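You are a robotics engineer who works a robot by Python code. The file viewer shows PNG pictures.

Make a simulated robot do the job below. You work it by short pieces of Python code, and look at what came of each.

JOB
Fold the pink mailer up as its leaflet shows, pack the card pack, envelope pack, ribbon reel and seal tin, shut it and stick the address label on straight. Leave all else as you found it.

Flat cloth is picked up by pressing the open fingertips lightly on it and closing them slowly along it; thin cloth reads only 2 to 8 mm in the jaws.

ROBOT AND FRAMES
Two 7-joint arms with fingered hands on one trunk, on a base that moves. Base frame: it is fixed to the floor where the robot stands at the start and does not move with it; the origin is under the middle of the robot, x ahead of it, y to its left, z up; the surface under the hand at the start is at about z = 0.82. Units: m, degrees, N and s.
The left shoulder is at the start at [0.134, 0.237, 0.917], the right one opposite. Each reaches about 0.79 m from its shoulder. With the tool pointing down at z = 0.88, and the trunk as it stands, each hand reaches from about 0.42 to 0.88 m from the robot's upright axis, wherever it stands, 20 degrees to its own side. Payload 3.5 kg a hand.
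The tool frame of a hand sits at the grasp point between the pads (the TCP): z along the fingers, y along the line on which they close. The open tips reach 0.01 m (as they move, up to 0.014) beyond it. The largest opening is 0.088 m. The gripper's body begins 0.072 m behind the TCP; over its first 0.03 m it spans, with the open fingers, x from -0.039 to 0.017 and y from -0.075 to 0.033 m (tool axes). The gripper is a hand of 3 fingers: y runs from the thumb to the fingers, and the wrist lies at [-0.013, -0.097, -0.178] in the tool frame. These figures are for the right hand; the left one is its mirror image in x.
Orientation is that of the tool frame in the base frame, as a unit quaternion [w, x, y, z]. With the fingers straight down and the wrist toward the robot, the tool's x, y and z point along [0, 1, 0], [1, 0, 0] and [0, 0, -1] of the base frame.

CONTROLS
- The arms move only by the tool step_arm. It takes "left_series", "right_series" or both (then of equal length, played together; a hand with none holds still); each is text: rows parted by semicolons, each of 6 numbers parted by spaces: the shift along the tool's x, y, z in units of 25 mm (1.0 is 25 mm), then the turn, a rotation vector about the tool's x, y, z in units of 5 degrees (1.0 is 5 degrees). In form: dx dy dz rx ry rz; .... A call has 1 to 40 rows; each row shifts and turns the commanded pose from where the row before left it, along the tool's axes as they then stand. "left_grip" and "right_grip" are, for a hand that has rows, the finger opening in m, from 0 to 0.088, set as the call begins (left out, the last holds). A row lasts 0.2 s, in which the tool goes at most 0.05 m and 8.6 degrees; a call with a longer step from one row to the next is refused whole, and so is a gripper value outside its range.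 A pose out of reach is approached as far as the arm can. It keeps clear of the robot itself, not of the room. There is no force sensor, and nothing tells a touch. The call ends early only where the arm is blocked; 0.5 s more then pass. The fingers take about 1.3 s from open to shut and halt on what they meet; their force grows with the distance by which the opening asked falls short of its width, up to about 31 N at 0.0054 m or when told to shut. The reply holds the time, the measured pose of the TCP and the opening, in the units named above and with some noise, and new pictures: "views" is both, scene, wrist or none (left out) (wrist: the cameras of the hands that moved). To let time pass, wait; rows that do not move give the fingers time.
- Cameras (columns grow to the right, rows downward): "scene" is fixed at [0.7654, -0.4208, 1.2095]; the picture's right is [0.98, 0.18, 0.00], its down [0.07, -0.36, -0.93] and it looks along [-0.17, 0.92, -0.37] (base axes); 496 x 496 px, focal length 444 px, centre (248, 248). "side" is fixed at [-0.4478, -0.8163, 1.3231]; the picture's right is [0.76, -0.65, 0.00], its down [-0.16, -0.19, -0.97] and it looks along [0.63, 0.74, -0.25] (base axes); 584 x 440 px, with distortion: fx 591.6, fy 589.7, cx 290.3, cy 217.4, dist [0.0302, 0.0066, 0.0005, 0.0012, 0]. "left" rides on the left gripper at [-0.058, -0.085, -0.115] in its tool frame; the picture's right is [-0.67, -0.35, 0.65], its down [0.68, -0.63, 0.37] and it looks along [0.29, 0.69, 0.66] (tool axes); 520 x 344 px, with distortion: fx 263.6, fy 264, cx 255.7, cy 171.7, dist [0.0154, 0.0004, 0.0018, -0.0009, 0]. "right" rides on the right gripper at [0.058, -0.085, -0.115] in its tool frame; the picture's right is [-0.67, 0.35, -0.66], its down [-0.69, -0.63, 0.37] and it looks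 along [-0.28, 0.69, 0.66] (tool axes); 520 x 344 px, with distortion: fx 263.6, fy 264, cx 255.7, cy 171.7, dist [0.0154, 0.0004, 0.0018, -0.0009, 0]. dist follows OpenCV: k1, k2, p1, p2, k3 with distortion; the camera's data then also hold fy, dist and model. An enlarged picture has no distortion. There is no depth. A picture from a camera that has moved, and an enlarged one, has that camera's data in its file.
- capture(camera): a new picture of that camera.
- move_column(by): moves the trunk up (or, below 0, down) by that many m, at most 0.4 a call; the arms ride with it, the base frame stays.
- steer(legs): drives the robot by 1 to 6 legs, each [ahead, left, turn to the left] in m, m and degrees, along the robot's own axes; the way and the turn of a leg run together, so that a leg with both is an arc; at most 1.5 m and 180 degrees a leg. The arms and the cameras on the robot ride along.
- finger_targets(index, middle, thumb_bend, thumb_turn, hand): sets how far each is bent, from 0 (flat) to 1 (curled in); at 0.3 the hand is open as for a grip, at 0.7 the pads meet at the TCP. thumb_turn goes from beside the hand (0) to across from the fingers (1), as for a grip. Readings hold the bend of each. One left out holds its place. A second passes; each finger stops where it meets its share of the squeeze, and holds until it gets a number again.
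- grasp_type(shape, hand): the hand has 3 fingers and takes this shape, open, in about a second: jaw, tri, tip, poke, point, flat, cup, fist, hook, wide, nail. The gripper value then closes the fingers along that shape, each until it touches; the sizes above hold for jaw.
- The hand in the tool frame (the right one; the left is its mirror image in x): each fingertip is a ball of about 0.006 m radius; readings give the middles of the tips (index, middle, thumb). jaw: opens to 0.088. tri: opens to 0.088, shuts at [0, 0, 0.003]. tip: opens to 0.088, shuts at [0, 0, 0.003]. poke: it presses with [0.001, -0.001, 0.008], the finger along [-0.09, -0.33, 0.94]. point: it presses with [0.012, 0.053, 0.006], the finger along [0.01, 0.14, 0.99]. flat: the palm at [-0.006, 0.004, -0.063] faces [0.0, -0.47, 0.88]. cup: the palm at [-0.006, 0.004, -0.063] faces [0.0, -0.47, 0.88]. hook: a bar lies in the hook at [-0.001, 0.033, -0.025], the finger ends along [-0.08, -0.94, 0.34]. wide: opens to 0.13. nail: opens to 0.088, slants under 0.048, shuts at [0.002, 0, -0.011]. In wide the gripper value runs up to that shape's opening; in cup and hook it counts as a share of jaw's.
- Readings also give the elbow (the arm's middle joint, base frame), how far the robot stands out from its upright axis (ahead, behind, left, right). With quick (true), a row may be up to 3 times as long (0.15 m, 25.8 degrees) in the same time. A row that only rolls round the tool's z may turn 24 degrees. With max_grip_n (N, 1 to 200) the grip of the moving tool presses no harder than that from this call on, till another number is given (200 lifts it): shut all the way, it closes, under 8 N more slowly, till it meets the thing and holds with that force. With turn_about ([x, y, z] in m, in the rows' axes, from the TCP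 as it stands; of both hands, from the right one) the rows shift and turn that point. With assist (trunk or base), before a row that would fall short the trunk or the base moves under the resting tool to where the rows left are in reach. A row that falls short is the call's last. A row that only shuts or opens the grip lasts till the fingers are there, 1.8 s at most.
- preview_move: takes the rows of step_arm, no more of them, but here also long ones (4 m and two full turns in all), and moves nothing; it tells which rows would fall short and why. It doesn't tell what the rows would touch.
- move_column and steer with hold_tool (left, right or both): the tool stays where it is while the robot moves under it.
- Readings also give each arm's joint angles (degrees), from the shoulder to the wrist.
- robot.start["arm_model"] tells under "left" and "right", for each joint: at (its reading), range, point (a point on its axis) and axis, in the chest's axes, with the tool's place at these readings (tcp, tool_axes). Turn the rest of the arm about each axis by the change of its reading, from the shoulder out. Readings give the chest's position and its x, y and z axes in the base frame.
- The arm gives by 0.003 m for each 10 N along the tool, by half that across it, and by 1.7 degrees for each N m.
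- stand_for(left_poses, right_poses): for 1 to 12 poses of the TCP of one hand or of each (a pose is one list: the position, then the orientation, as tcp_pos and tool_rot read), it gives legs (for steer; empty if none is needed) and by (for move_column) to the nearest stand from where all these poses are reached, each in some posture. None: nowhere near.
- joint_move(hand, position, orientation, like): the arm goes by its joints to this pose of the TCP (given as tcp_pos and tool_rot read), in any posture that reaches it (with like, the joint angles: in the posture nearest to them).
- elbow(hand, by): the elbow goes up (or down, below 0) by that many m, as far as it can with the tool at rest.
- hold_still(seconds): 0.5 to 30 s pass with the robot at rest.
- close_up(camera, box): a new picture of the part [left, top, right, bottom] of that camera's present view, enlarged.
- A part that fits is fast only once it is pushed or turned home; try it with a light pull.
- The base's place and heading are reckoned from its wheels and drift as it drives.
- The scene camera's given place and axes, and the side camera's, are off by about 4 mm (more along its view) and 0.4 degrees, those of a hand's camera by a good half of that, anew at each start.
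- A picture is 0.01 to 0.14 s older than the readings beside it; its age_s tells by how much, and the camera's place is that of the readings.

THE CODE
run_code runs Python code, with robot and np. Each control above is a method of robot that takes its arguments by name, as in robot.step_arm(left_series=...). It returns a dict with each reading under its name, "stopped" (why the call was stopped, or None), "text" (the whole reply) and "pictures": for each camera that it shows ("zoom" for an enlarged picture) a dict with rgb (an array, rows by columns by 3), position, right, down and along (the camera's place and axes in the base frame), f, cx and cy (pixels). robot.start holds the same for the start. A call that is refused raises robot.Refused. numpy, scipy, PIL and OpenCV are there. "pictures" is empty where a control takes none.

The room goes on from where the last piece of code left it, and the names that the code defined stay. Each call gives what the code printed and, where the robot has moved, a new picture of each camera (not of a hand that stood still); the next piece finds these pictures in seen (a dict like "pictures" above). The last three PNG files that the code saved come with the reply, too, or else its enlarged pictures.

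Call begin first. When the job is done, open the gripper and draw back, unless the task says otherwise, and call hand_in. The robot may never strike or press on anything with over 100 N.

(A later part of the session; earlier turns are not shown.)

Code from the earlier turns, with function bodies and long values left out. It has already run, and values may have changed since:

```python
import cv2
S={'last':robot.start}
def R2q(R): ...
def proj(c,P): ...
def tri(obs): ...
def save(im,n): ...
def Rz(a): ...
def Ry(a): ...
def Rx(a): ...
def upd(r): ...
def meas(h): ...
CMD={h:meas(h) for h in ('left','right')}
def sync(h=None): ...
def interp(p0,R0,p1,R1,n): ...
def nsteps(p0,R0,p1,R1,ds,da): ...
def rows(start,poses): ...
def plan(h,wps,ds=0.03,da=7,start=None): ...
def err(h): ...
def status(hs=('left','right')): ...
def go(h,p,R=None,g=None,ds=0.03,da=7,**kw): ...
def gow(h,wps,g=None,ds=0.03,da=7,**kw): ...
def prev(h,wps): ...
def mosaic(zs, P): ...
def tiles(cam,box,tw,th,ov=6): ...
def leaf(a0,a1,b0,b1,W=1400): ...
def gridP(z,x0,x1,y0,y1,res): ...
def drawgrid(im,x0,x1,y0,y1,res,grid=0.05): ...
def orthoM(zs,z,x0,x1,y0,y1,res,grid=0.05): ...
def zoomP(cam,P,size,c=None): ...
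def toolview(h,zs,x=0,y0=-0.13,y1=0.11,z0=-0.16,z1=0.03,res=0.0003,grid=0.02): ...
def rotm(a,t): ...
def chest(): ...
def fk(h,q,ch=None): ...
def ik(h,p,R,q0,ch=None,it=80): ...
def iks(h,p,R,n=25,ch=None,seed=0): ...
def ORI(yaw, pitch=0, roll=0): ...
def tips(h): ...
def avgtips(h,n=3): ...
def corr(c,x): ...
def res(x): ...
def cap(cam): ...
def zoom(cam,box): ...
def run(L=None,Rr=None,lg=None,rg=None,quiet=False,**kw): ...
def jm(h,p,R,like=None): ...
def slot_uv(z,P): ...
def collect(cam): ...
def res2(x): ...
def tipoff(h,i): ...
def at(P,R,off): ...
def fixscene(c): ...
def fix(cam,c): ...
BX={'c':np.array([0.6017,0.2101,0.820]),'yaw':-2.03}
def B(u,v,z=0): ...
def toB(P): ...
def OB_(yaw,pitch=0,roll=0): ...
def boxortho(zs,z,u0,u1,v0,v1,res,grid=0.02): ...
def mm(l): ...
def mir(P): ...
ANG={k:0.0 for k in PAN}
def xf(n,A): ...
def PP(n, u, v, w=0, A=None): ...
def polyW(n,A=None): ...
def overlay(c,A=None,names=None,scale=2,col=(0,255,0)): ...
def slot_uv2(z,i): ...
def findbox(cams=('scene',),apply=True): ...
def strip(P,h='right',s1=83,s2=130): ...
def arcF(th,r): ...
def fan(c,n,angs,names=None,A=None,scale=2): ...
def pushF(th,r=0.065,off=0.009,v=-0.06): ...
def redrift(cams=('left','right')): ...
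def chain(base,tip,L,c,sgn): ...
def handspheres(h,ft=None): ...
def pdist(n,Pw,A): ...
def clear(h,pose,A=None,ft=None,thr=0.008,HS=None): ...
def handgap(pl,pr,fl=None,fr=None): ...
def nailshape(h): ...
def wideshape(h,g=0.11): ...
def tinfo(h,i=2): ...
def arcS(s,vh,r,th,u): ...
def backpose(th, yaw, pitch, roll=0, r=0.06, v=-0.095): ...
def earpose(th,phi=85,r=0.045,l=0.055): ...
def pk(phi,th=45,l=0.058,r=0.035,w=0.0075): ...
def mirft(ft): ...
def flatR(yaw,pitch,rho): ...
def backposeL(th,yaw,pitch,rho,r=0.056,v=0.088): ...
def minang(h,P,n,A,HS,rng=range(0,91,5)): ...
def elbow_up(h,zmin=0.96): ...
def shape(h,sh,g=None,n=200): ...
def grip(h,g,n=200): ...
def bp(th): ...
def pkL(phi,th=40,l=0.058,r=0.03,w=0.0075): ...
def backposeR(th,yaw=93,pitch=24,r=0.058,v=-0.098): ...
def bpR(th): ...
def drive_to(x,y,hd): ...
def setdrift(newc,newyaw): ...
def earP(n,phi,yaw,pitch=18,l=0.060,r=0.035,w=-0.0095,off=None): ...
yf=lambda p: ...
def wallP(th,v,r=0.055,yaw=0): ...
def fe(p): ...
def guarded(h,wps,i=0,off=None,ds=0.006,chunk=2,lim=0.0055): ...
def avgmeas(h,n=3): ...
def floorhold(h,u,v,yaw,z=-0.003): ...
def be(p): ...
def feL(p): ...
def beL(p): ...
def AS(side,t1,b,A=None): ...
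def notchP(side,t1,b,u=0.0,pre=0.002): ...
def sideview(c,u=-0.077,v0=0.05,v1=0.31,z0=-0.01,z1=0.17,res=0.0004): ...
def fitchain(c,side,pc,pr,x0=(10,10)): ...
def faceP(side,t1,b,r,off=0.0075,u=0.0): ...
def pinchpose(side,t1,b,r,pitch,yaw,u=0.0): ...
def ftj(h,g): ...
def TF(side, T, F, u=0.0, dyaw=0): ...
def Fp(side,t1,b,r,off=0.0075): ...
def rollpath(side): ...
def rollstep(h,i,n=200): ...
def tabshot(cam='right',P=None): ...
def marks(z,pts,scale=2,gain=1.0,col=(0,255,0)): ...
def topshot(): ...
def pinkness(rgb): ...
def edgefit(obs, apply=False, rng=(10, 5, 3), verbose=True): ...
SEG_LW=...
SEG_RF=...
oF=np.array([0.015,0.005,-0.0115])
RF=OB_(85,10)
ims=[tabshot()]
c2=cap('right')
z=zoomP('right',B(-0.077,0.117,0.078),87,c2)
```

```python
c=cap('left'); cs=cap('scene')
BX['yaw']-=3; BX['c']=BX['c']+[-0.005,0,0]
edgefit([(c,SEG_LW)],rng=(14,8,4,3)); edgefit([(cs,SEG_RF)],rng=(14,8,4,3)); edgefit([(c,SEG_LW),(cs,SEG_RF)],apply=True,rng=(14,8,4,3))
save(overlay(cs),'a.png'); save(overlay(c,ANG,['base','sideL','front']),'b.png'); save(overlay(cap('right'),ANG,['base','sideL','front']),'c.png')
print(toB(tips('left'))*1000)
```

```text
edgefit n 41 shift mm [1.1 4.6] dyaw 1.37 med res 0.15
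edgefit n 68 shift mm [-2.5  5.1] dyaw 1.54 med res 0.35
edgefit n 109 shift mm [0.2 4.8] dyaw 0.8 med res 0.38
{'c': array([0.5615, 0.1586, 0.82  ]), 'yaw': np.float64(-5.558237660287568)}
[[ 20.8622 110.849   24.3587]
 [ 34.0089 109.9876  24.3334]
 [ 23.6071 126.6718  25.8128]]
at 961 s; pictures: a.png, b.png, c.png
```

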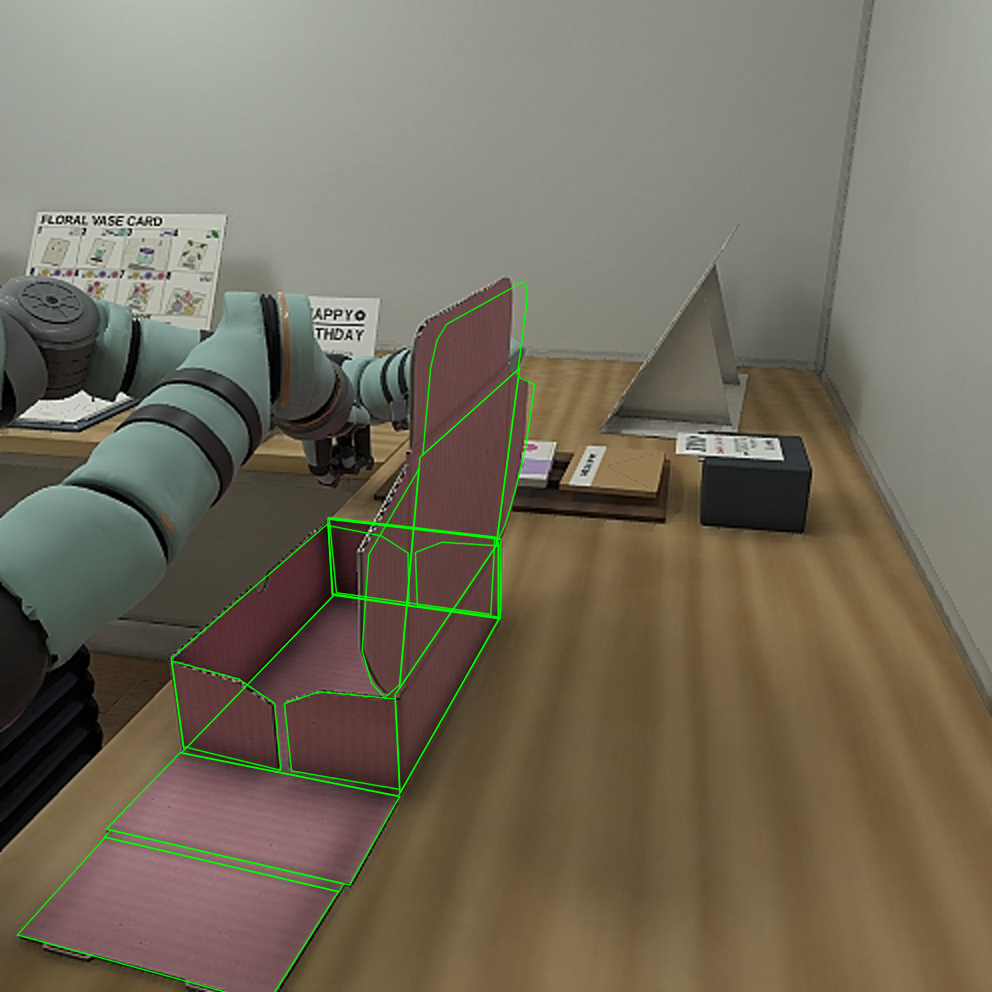

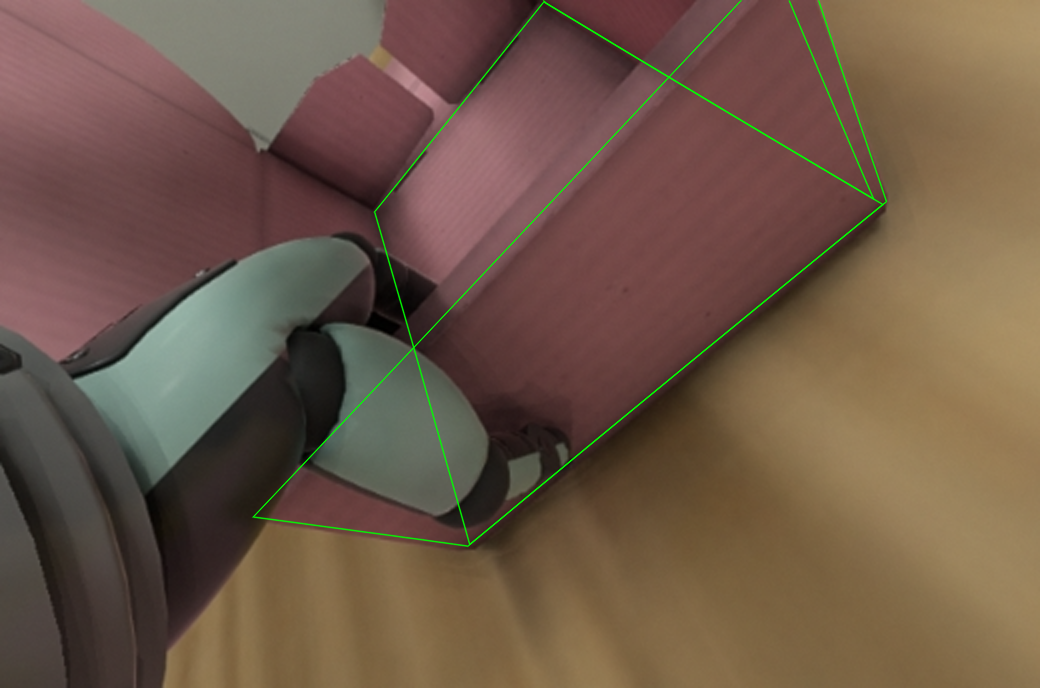

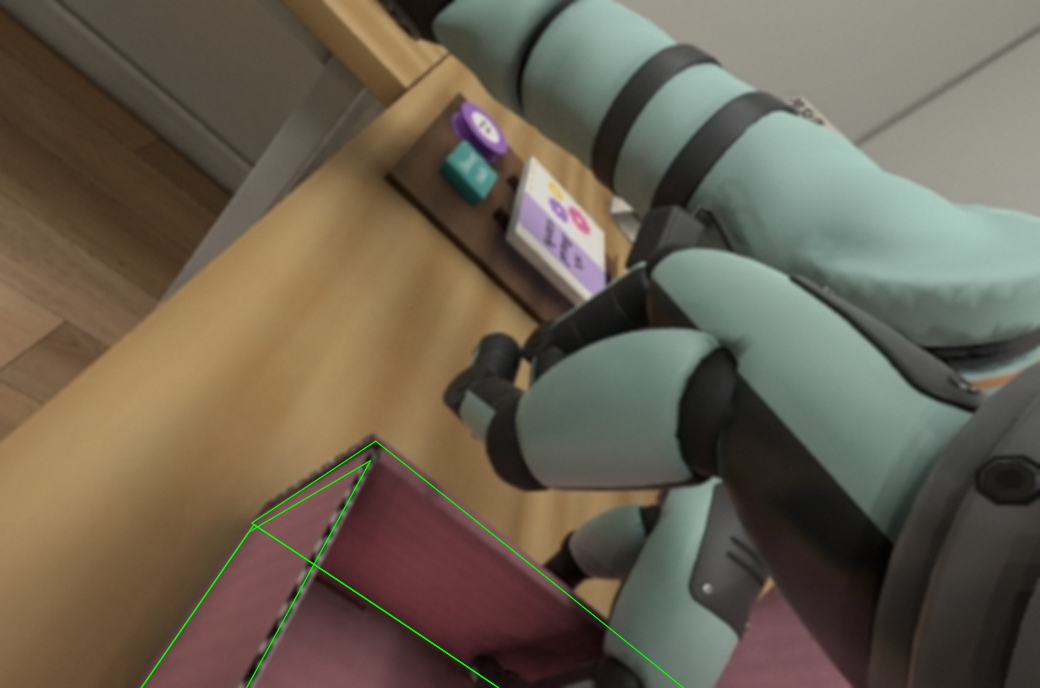

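```python
oB=np.array([0.0163,0.0155,-0.017]); RF=OB_(85,10)
gow('right',[at(B(-0.042,0.1135,0.11),RF,oB),at(B(-0.042,0.1135,0.094),RF,oB)],ds=0.008,quiet=True); tinfo('right')
ims=[tabshot()]
for zt in (0.087,0.084,0.081,0.078,0.075):
    gow('right',[at(B(-0.042,0.1135,zt),RF,oB)],ds=0.002,quiet=True); print(zt,np.round(err('right')[0]*1000,1),S['last']['right_fingertips'][2],np.round(toB(tips('right')[2])*1000,1),np.round(err('left')[0]*1000,1))
    ims.append(tabshot())
    if err('right')[0][2]>0.006: break
while len(ims)<6: ims.append(ims[-1]*0)
save(np.vstack([np.hstack(ims[:2]),np.hstack(ims[2:4]),np.hstack(ims[4:])]),'a.png')
c=cap('left'); z=zoomP('left',B(-0.042,0.117,0.078),160,c); save(z['rgb'],'b.png')
```

```text
right err [-0.3 -0.5 -1.2] [-0.1 -0.3  0.2] tipB [-42.6 113.1  92. ] [0.0165, 0.0155, -0.0163]
0.087 [ 0.8  0.  -1. ] [0.0165, 0.0159, -0.017] [-41.6 113.9  86. ] [ 2.5  1.7 -2.5]
0.084 [ 1.5 -0.3  0.7] [0.0158, 0.017, -0.0188] [-40.  114.4  86.8] [ 2.4  1.6 -2.6]
0.081 [ 1.4 -0.9  2.8] [0.0158, 0.017, -0.0188] [-40.  113.7  85.9] [ 2.3  1.5 -2.6]
0.078 [0.5 0.2 4.9] [0.0158, 0.017, -0.0188] [-41.1 114.6  85.1] [ 2.2  1.6 -2.6]
0.075 [ 0.4 -1.2  9. ] [0.0158, 0.017, -0.0188] [-41.  113.1  86.3] [ 2.1  1.5 -2.6]
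at 968 s; pictures: scene, right, side, a.png, b.png
```

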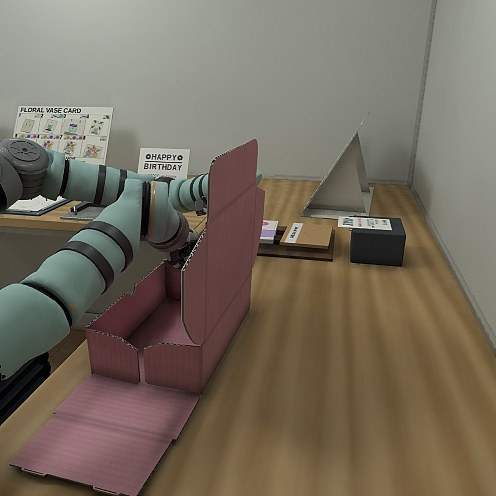

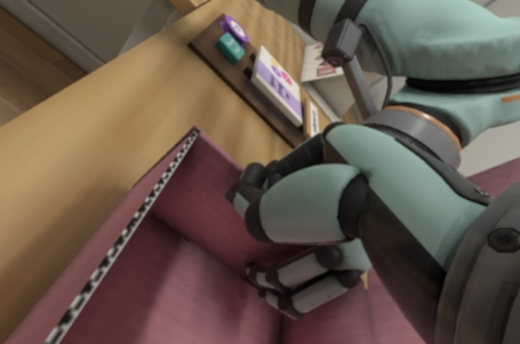

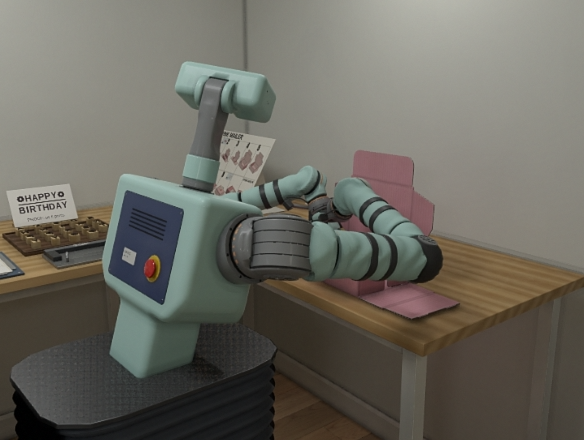

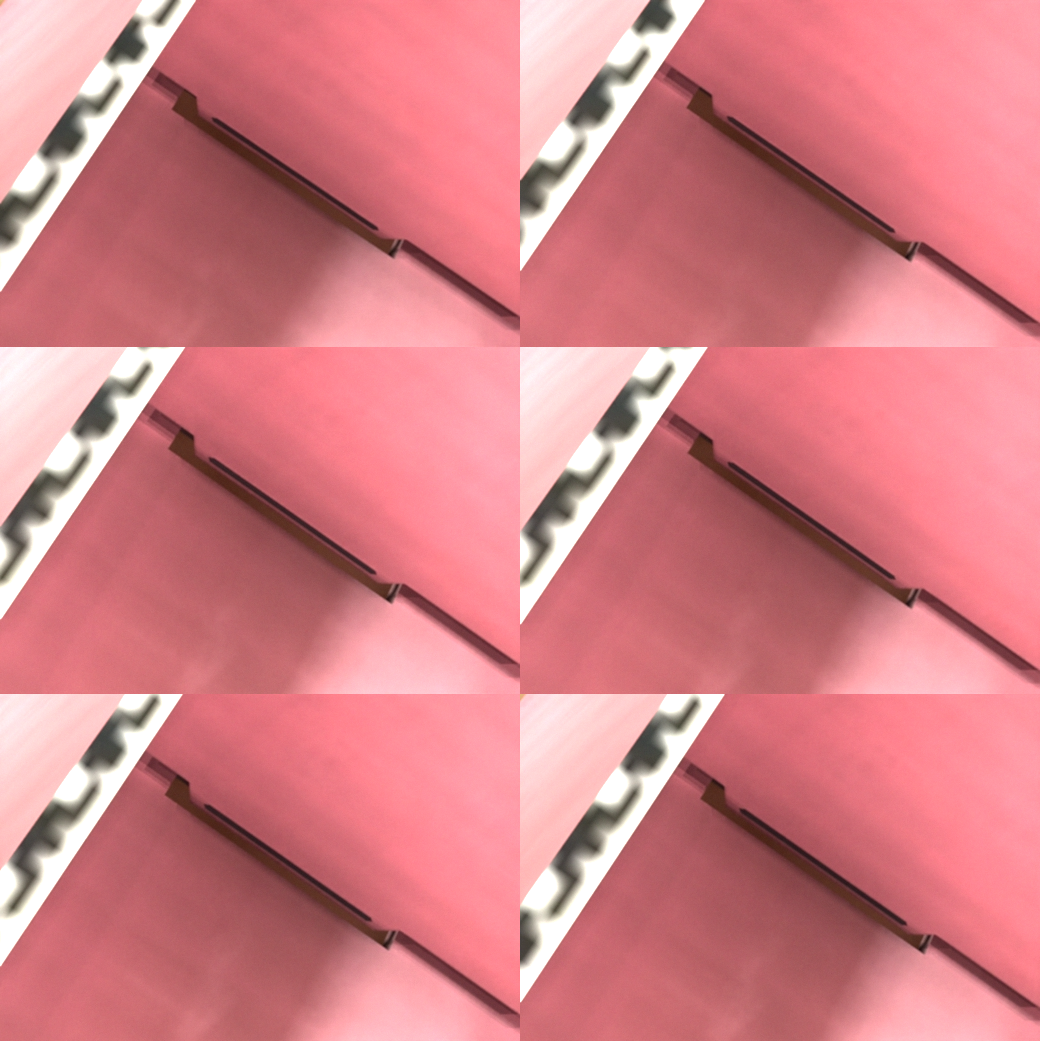

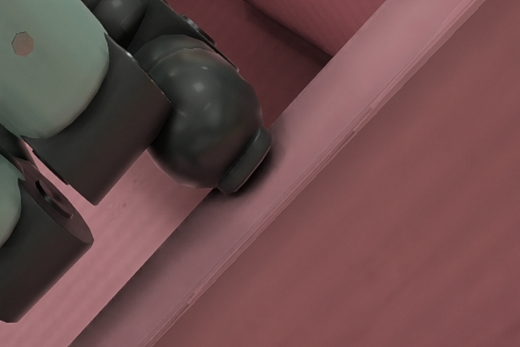

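```python
ims=[tabshot()]
for g in (0.0102,0.0135,0.018):
    grip('left',g,200); upd(robot.hold_still(seconds=0.7)); print(g,S['last']['left_width'],np.round(toB(tips('left'))*1000,1).tolist(),np.round(err('right')[0]*1000,1),np.round(toB(tips('right')[2])*1000,1))
    ims.append(tabshot())
save(np.vstack([np.hstack(ims[:2]),np.hstack(ims[2:])]),'a.png')
c=cap('left'); z=zoomP('left',B(-0.042,0.117,0.078),160,c); save(z['rgb'],'b.png')
c2=cap('right'); z=zoomP('right',B(-0.077,0.117,0.078),87,c2); save(marks(z,[],gain=1.3),'c.png')
```

```text
0.0102 0.0102 [[19.3, 110.9, 25.4], [34.1, 109.7, 24.3], [24.5, 127.6, 25.6]] [ 0.8 -0.8  9.5] [-40.8 112.3  86.8]
0.0135 0.0133 [[20.0, 107.9, 24.1], [33.8, 108.0, 25.0], [24.6, 131.0, 26.1]] [ 1.4 -0.3  9.5] [-40.1 113.1  85.8]
0.018 0.0163 [[20.3, 106.1, 22.3], [34.6, 106.9, 23.9], [24.3, 137.7, 23.3]] [0.6 0.3 7.7] [-42.3 112.5  85.4]
at 973 s; pictures: scene, left, side, a.png, b.png, c.png
```

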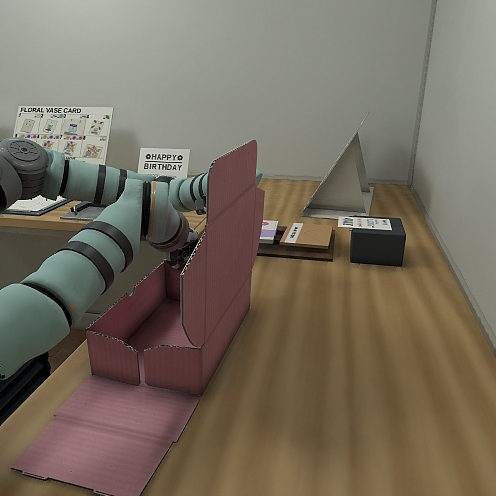

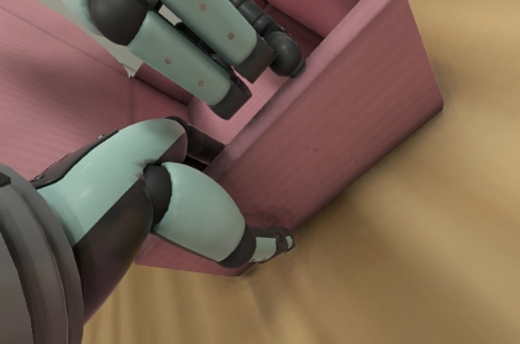

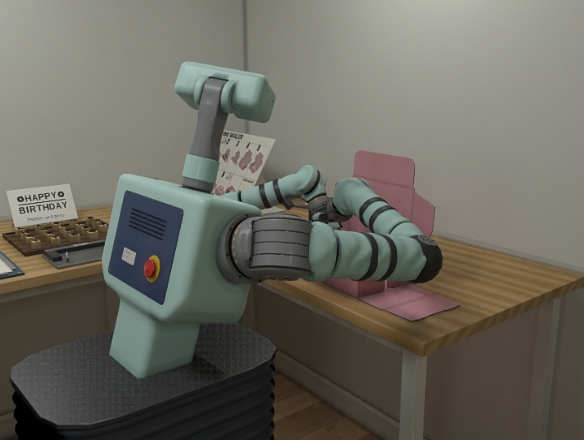

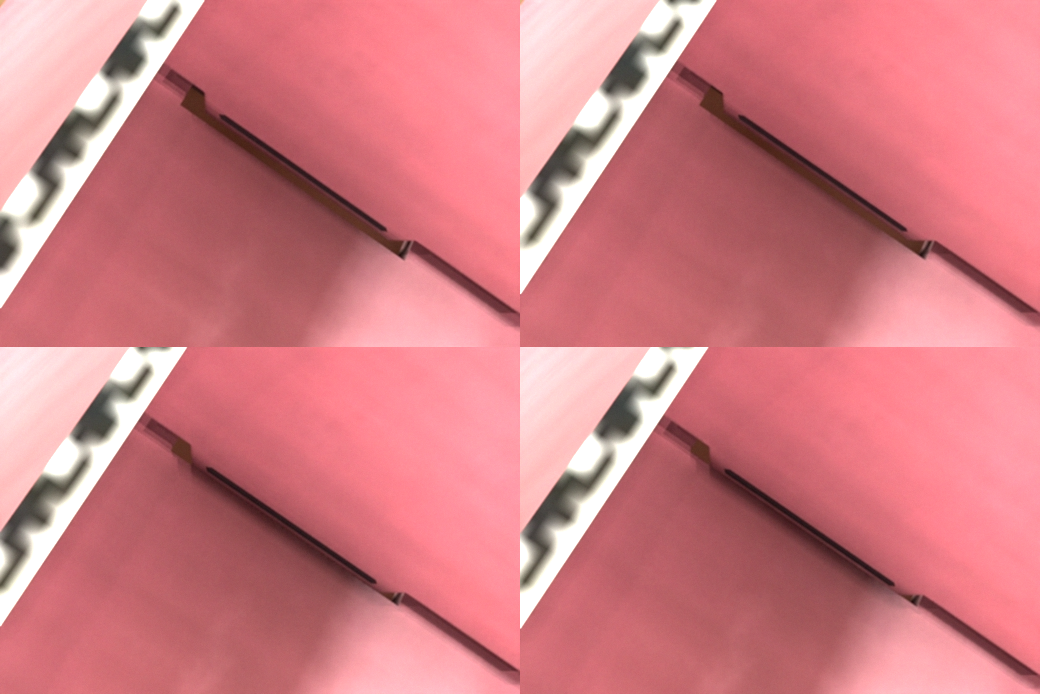

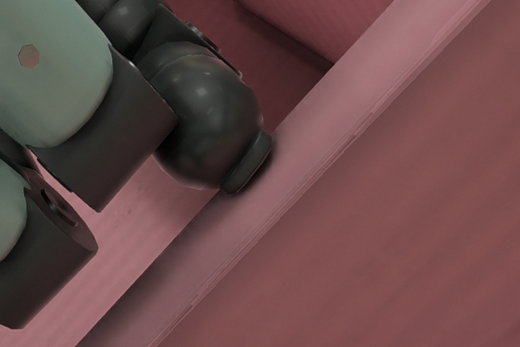

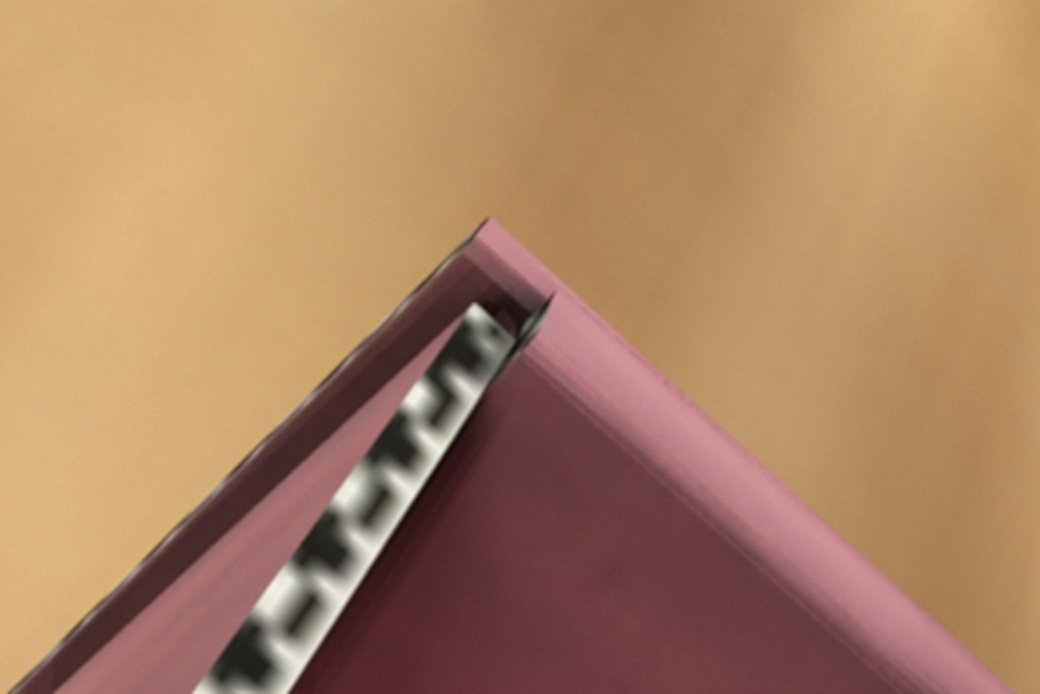

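```python
def rawstep(h,p,R=None,**kw):
    R=CMD[h][1] if R is None else R
    r=upd(robot.step_arm(**{h+'_series':rows(CMD[h],[(np.array(p),R)])},**kw)); CMD[h]=(np.array(p),R)
    head=r['text'].split('clock:')[0].strip()
    if head or r['stopped']: print('TEXT',head,r['stopped'])
    return r['stopped'] is None and not head
ims=[tabshot()]
for zt in (0.0735,0.072,0.0705):
    ok=rawstep('right',at(B(-0.042,0.1135,zt),RF,oB)[0]); upd(robot.hold_still(seconds=0.7))
    print(zt,np.round(err('right')[0]*1000,1),np.round(err('right')[1],1),S['last']['right_fingertips'][2],np.round(toB(tips('right')[2])*1000,1))
    ims.append(tabshot())
    if not ok: break
while len(ims)<4: ims.append(ims[-1]*0)
save(np.vstack([np.hstack(ims[:2]),np.hstack(ims[2:])]),'a.png')
c2=cap('right'); z=zoomP('right',B(-0.077,0.117,0.078),87,c2); save(marks(z,[],gain=1.3),'c.png')
```

```text
0.0735 [-0.7 -0.4  9.7] [ 1.4  0.1 -0. ] [0.016, 0.017, -0.0175] [-42.2 113.9  84.4]
0.072 [-0.3 -0.8 10.7] [1.5 0.1 0.1] [0.016, 0.017, -0.0175] [-41.8 113.5  83.9]
0.0705 [-0.2 -0.6 10.4] [1.6 0.1 0.1] [0.0167, 0.0155, -0.0203] [-42.6 111.7  84.6]
at 977 s; pictures: scene, side, a.png, c.png
```

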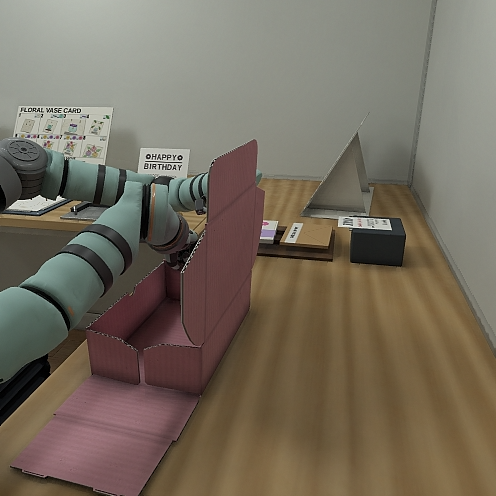

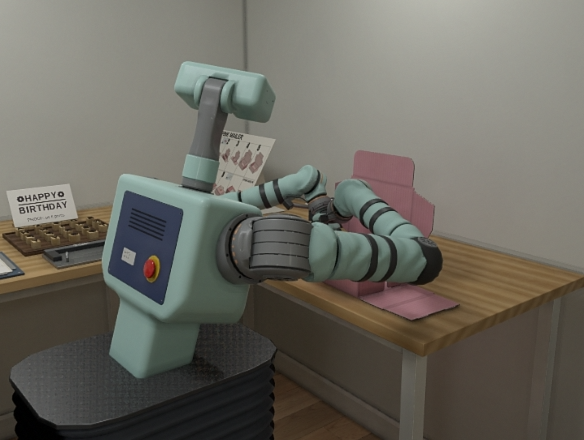

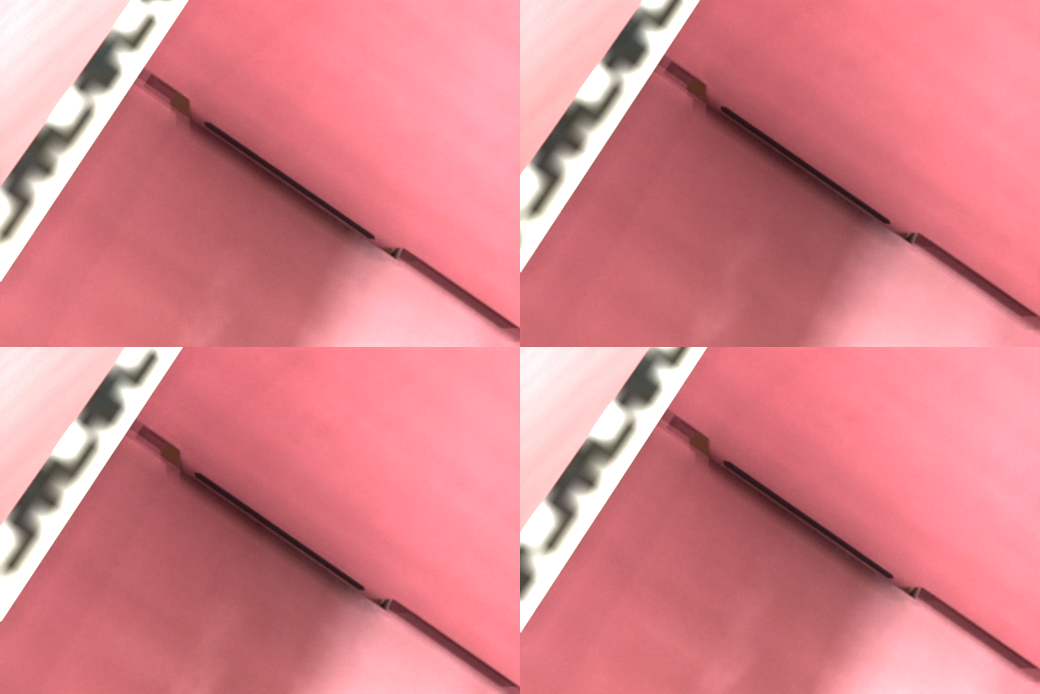

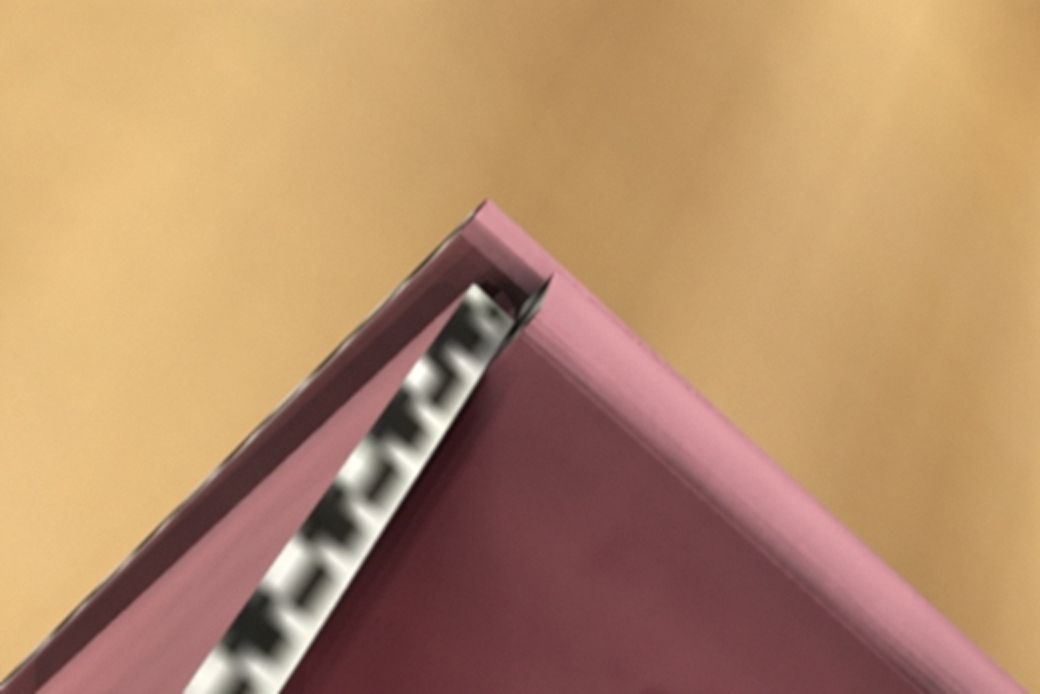

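```python
rawstep('right',at(B(-0.042,0.1135,0.080),RF,oB)[0])
gow('right',[at(B(-0.042,0.1135,0.095),RF,oB)],ds=0.004,quiet=True)
ims=[tabshot()]
gow('right',[at(B(-0.042,0.09,0.13),RF,oB),(B(-0.005,-0.025,0.14),OB_(85))],quiet=True)
wideshape('right',0.11); floorhold('right',-0.005,-0.028,85)
grip('left',0.04,200); ims.append(tabshot())
p,R=CMD['left']
gow('left',[(p+[0,0,0.03],R)],ds=0.008,g=0.06,quiet=True)
gow('left',[(p+[0,0,0.09],R),(B(-0.03,0.15,0.10),OB_(-90,5))],ds=0.012,quiet=True)
ims.append(tabshot()); save(np.hstack(ims),'b.png')
c=cap('left'); save(overlay(c,ANG,['base','sideL','front']),'a.png')
c2=cap('right'); save(overlay(c2,ANG,['base','rollL']),'c.png')
```

```text
right [[0.0051, 0.0594, -0.0036], [-0.0087, 0.0613, -0.0033], [0.0007, -0.0615, -0.0049]]
right p [0.5537 0.1307 0.8228] err mm [-0.1 -0.5  5.8] deg [ 0.7 -0.8 -0.2] w 0.1114 q [76.8, 48.1, -51.0, 103.9, 105.4, -75.8, 7.4] elb [0.4059, -0.2173, 0.9539]
clock 987.3 trunk [-0.12, 0.335] base [0.0307, 0.1607, 0.1]
at 992 s; pictures: scene, right, left, side, b.png, a.png, c.png
```

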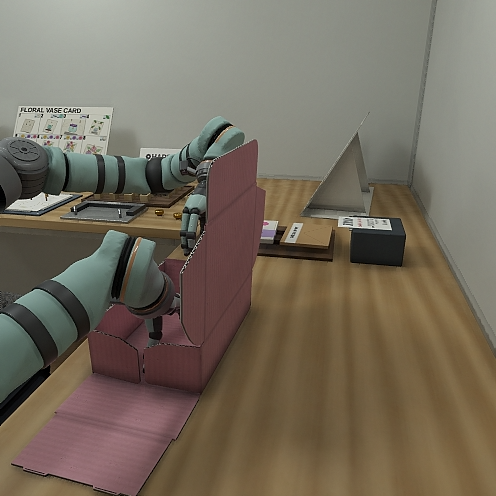

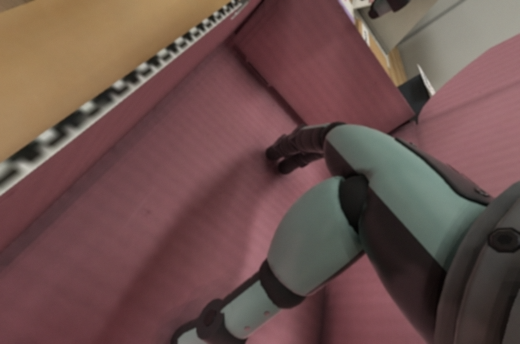

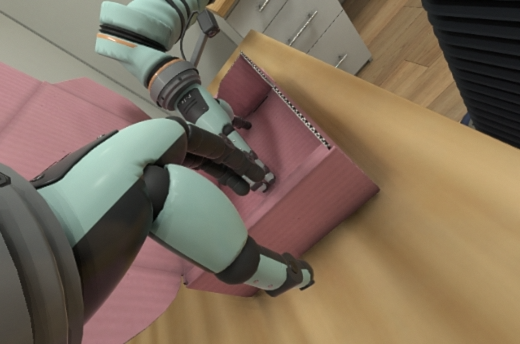

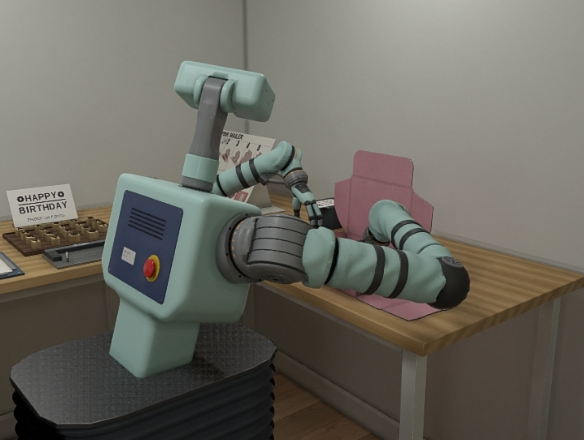

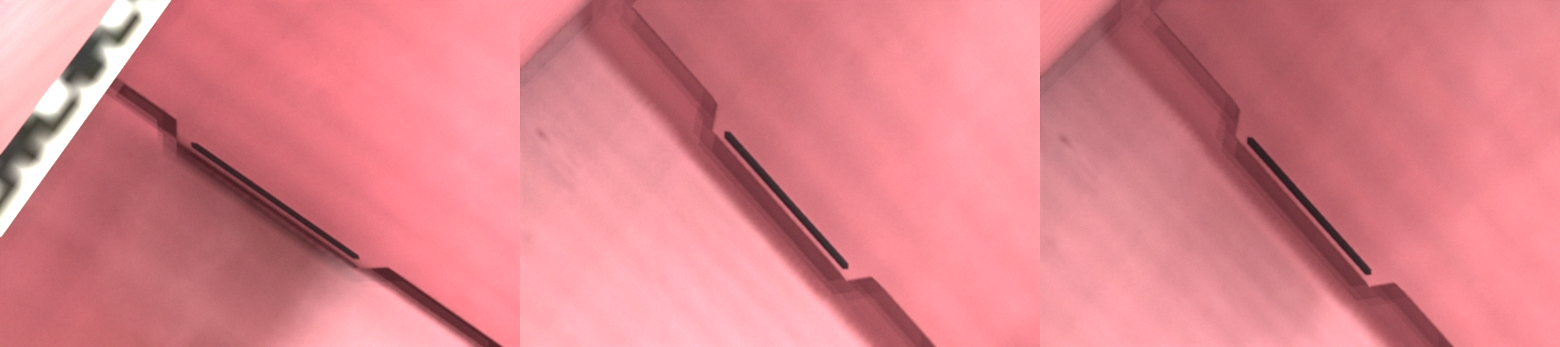

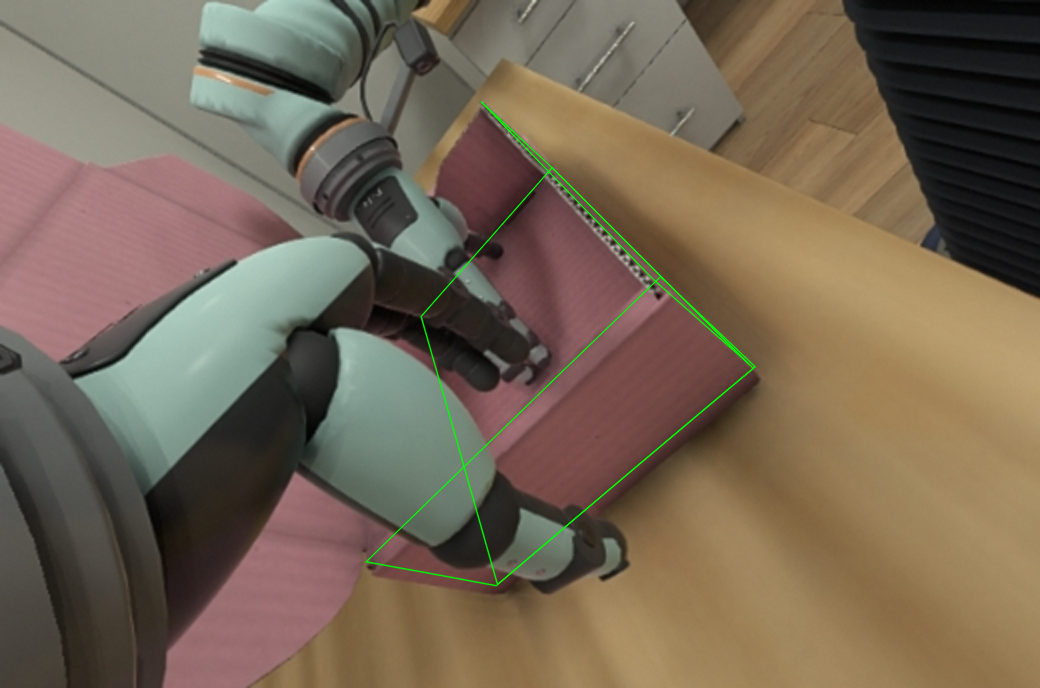

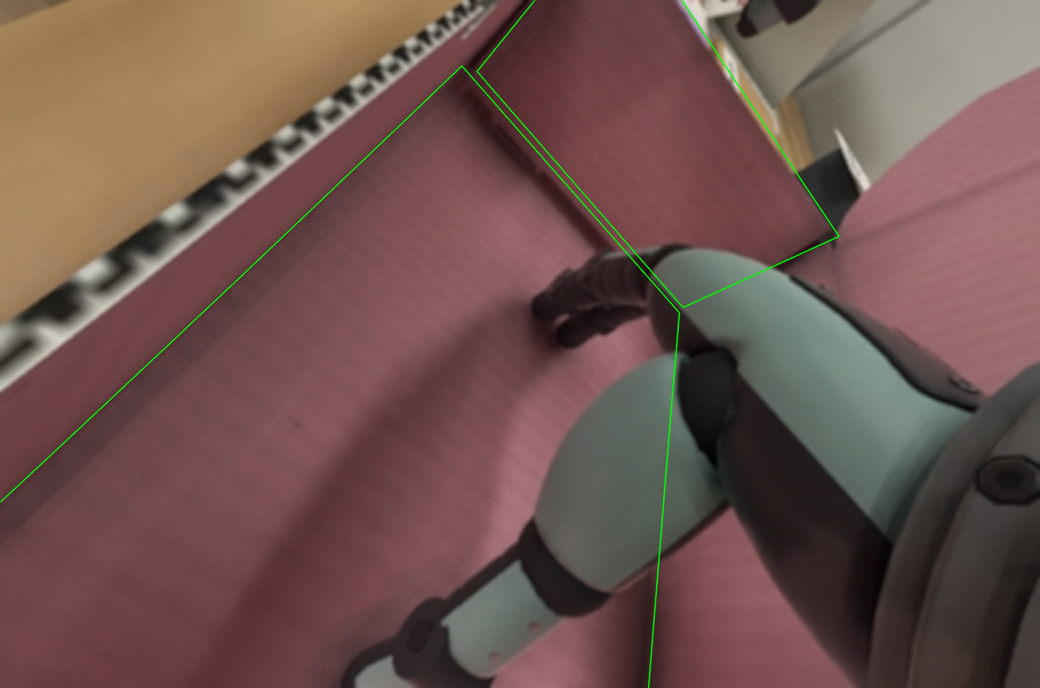

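```python
gow('left',[(B(-0.13,0.12,0.085),OB_(-70,10))],quiet=False)
upd(robot.hold_still(seconds=0.5))
c=cap('left'); print(toB(c['position']))
z=zoomP('left',B(-0.077,0.117,0.078),87,c)
def planeview(z,u,v0,v1,z0,z1,res,gain=1.3,grid=0.005):
    vs=np.arange(v0,v1,res); zs=np.arange(z1,z0,-res)
    V,Z=np.meshgrid(vs,zs); P=np.stack([np.full_like(V,u),V,Z],-1).reshape(-1,3)@Rz(BX['yaw']).T+BX['c']
    uv=proj(z,P).reshape(len(zs),len(vs),2).astype(np.float32)
    im=np.clip(cv2.remap(np.ascontiguousarray(z['rgb']),uv[...,0],uv[...,1],cv2.INTER_CUBIC).astype(float)*gain,0,255).astype(np.uint8)
    for v in np.arange(np.ceil(v0/grid)*grid,v1,grid):
        cv2.putText(im,'%d'%round(v*1000),(int((v-v0)/res)-12,12),0,0.4,(0,0,0),1)
        for zz in np.arange(np.ceil(z0/grid)*grid,z1,grid): cv2.drawMarker(im,(int(round((v-v0)/res)),int(round((z1-zz)/res))),(0,255,255),cv2.MARKER_CROSS,4,1)
    for zz in np.arange(np.ceil(z0/grid)*grid,z1,grid): cv2.putText(im,'%d'%round(zz*1000),(2,int((z1-zz)/res)+4),0,0.4,(0,0,0),1)
    return im
save(marks(z,[],gain=1.3),'a.png'); save(planeview(z,-0.0765,0.10,0.14,0.062,0.092,0.00005),'b.png')
```

```text
left p [0.4457 0.2929 0.9025] err mm [ 2.   2.3 -2.5] deg [ 0.1 -0.5  0. ] w 0.0616 q [52.5, 71.7, -18.8, 134.5, 117.9, -74.8, 12.8] elb [0.2959, 0.6555, 0.9673]
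clock 993.4 trunk [-0.12, 0.335] base [0.0307, 0.1607, 0.1]
[-0.2196  0.2031  0.179 ]
at 994 s; pictures: scene, left, side, a.png, b.png
```

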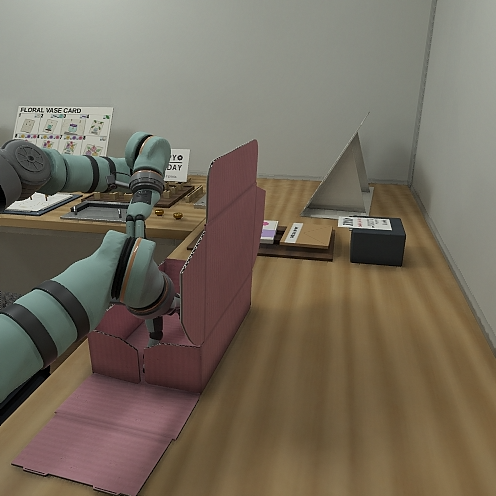

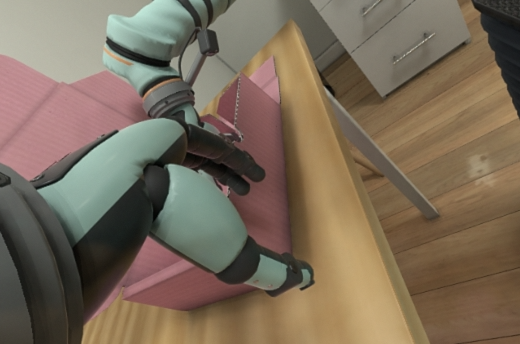

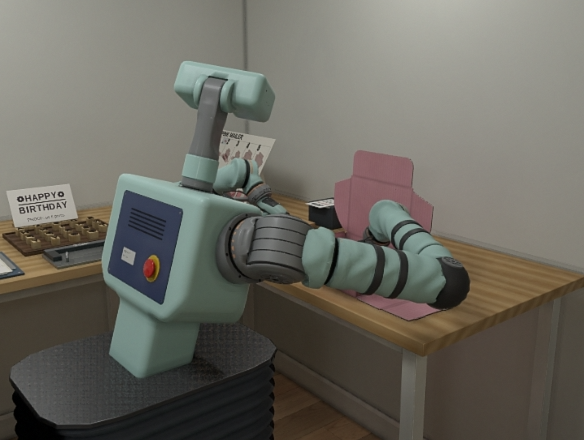

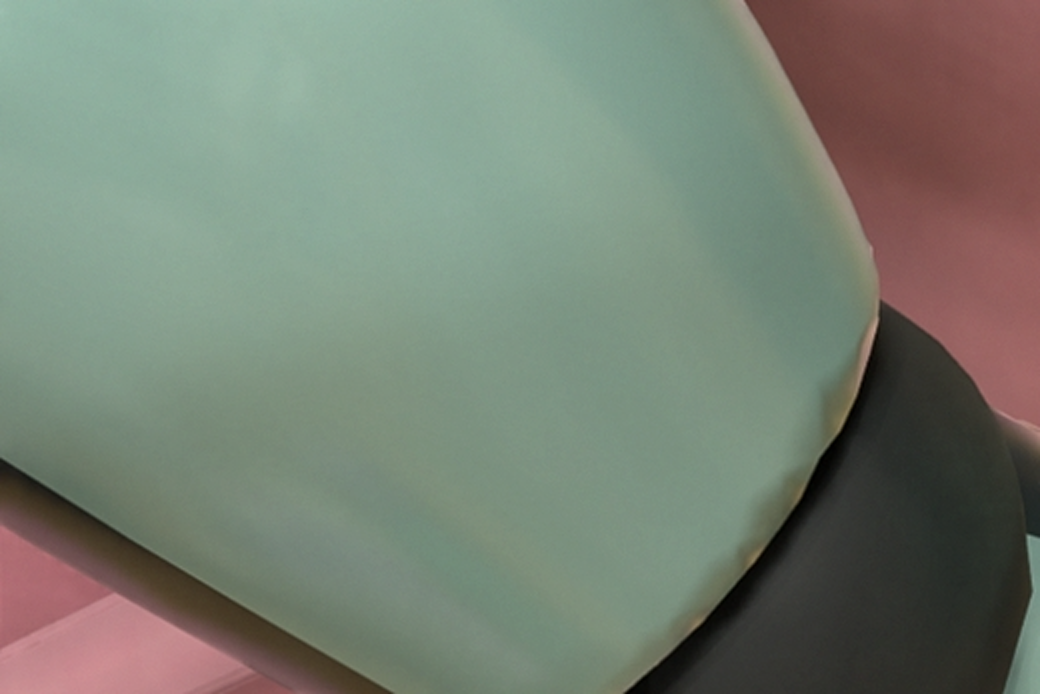

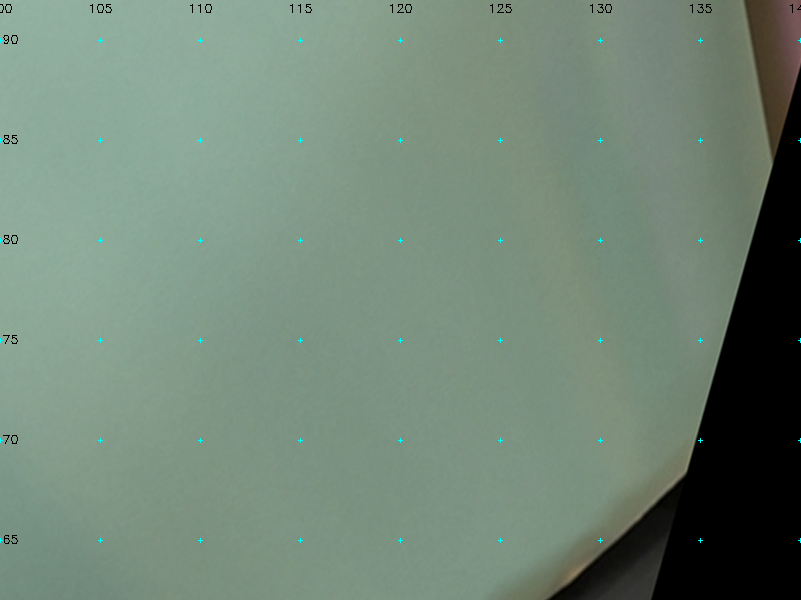

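```python
CAMO={'left':np.array([-0.058,-0.085,-0.115]),'right':np.array([0.058,-0.085,-0.115])}
def campose(h,Pc,R): return (np.array(Pc)-R@CAMO[h],R)
ps=campose('left',B(-0.19,0.135,0.15),OB_(-15,10)); print(toB(ps[0]),clear('left',ps,ANG),handgap(ps,meas('right')))
r=prev('left',[(B(-0.12,0.19,0.10),OB_(-40,10)),ps])
if 'every row' in r['text']:
    gow('left',[(B(-0.12,0.19,0.10),OB_(-40,10)),ps]); upd(robot.hold_still(seconds=0.5))
    c=cap('left'); z=zoomP('left',B(-0.077,0.117,0.078),87,c)
    save(marks(z,[],gain=1.3),'a.png'); save(planeview(z,-0.0765,0.10,0.14,0.062,0.092,0.00005),'b.png')
```

```text
[-0.0748  0.1642  0.0515] [] (116, 'index2', 'index1')
every row is in reach
left fingertips at the last pose, as now bent (base frame): [[0.537, 0.314, 0.872], [0.543, 0.328, 0.874], [0.472, 0.344, 0.861]]
left p [0.5051 0.3312 0.8704] err mm [ 2.2  1.9 -1.1] deg [ 0.  -0.3 -0.1] w 0.0616 q [54.7, 72.5, -30.2, 142.8, 74.9, -90.7, 84.0] elb [0.299, 0.6543, 0.9653]
clock 996.2 trunk [-0.12, 0.335] base [0.0307, 0.1608, 0.1]
at 997 s; pictures: scene, left, side, a.png, b.png
```

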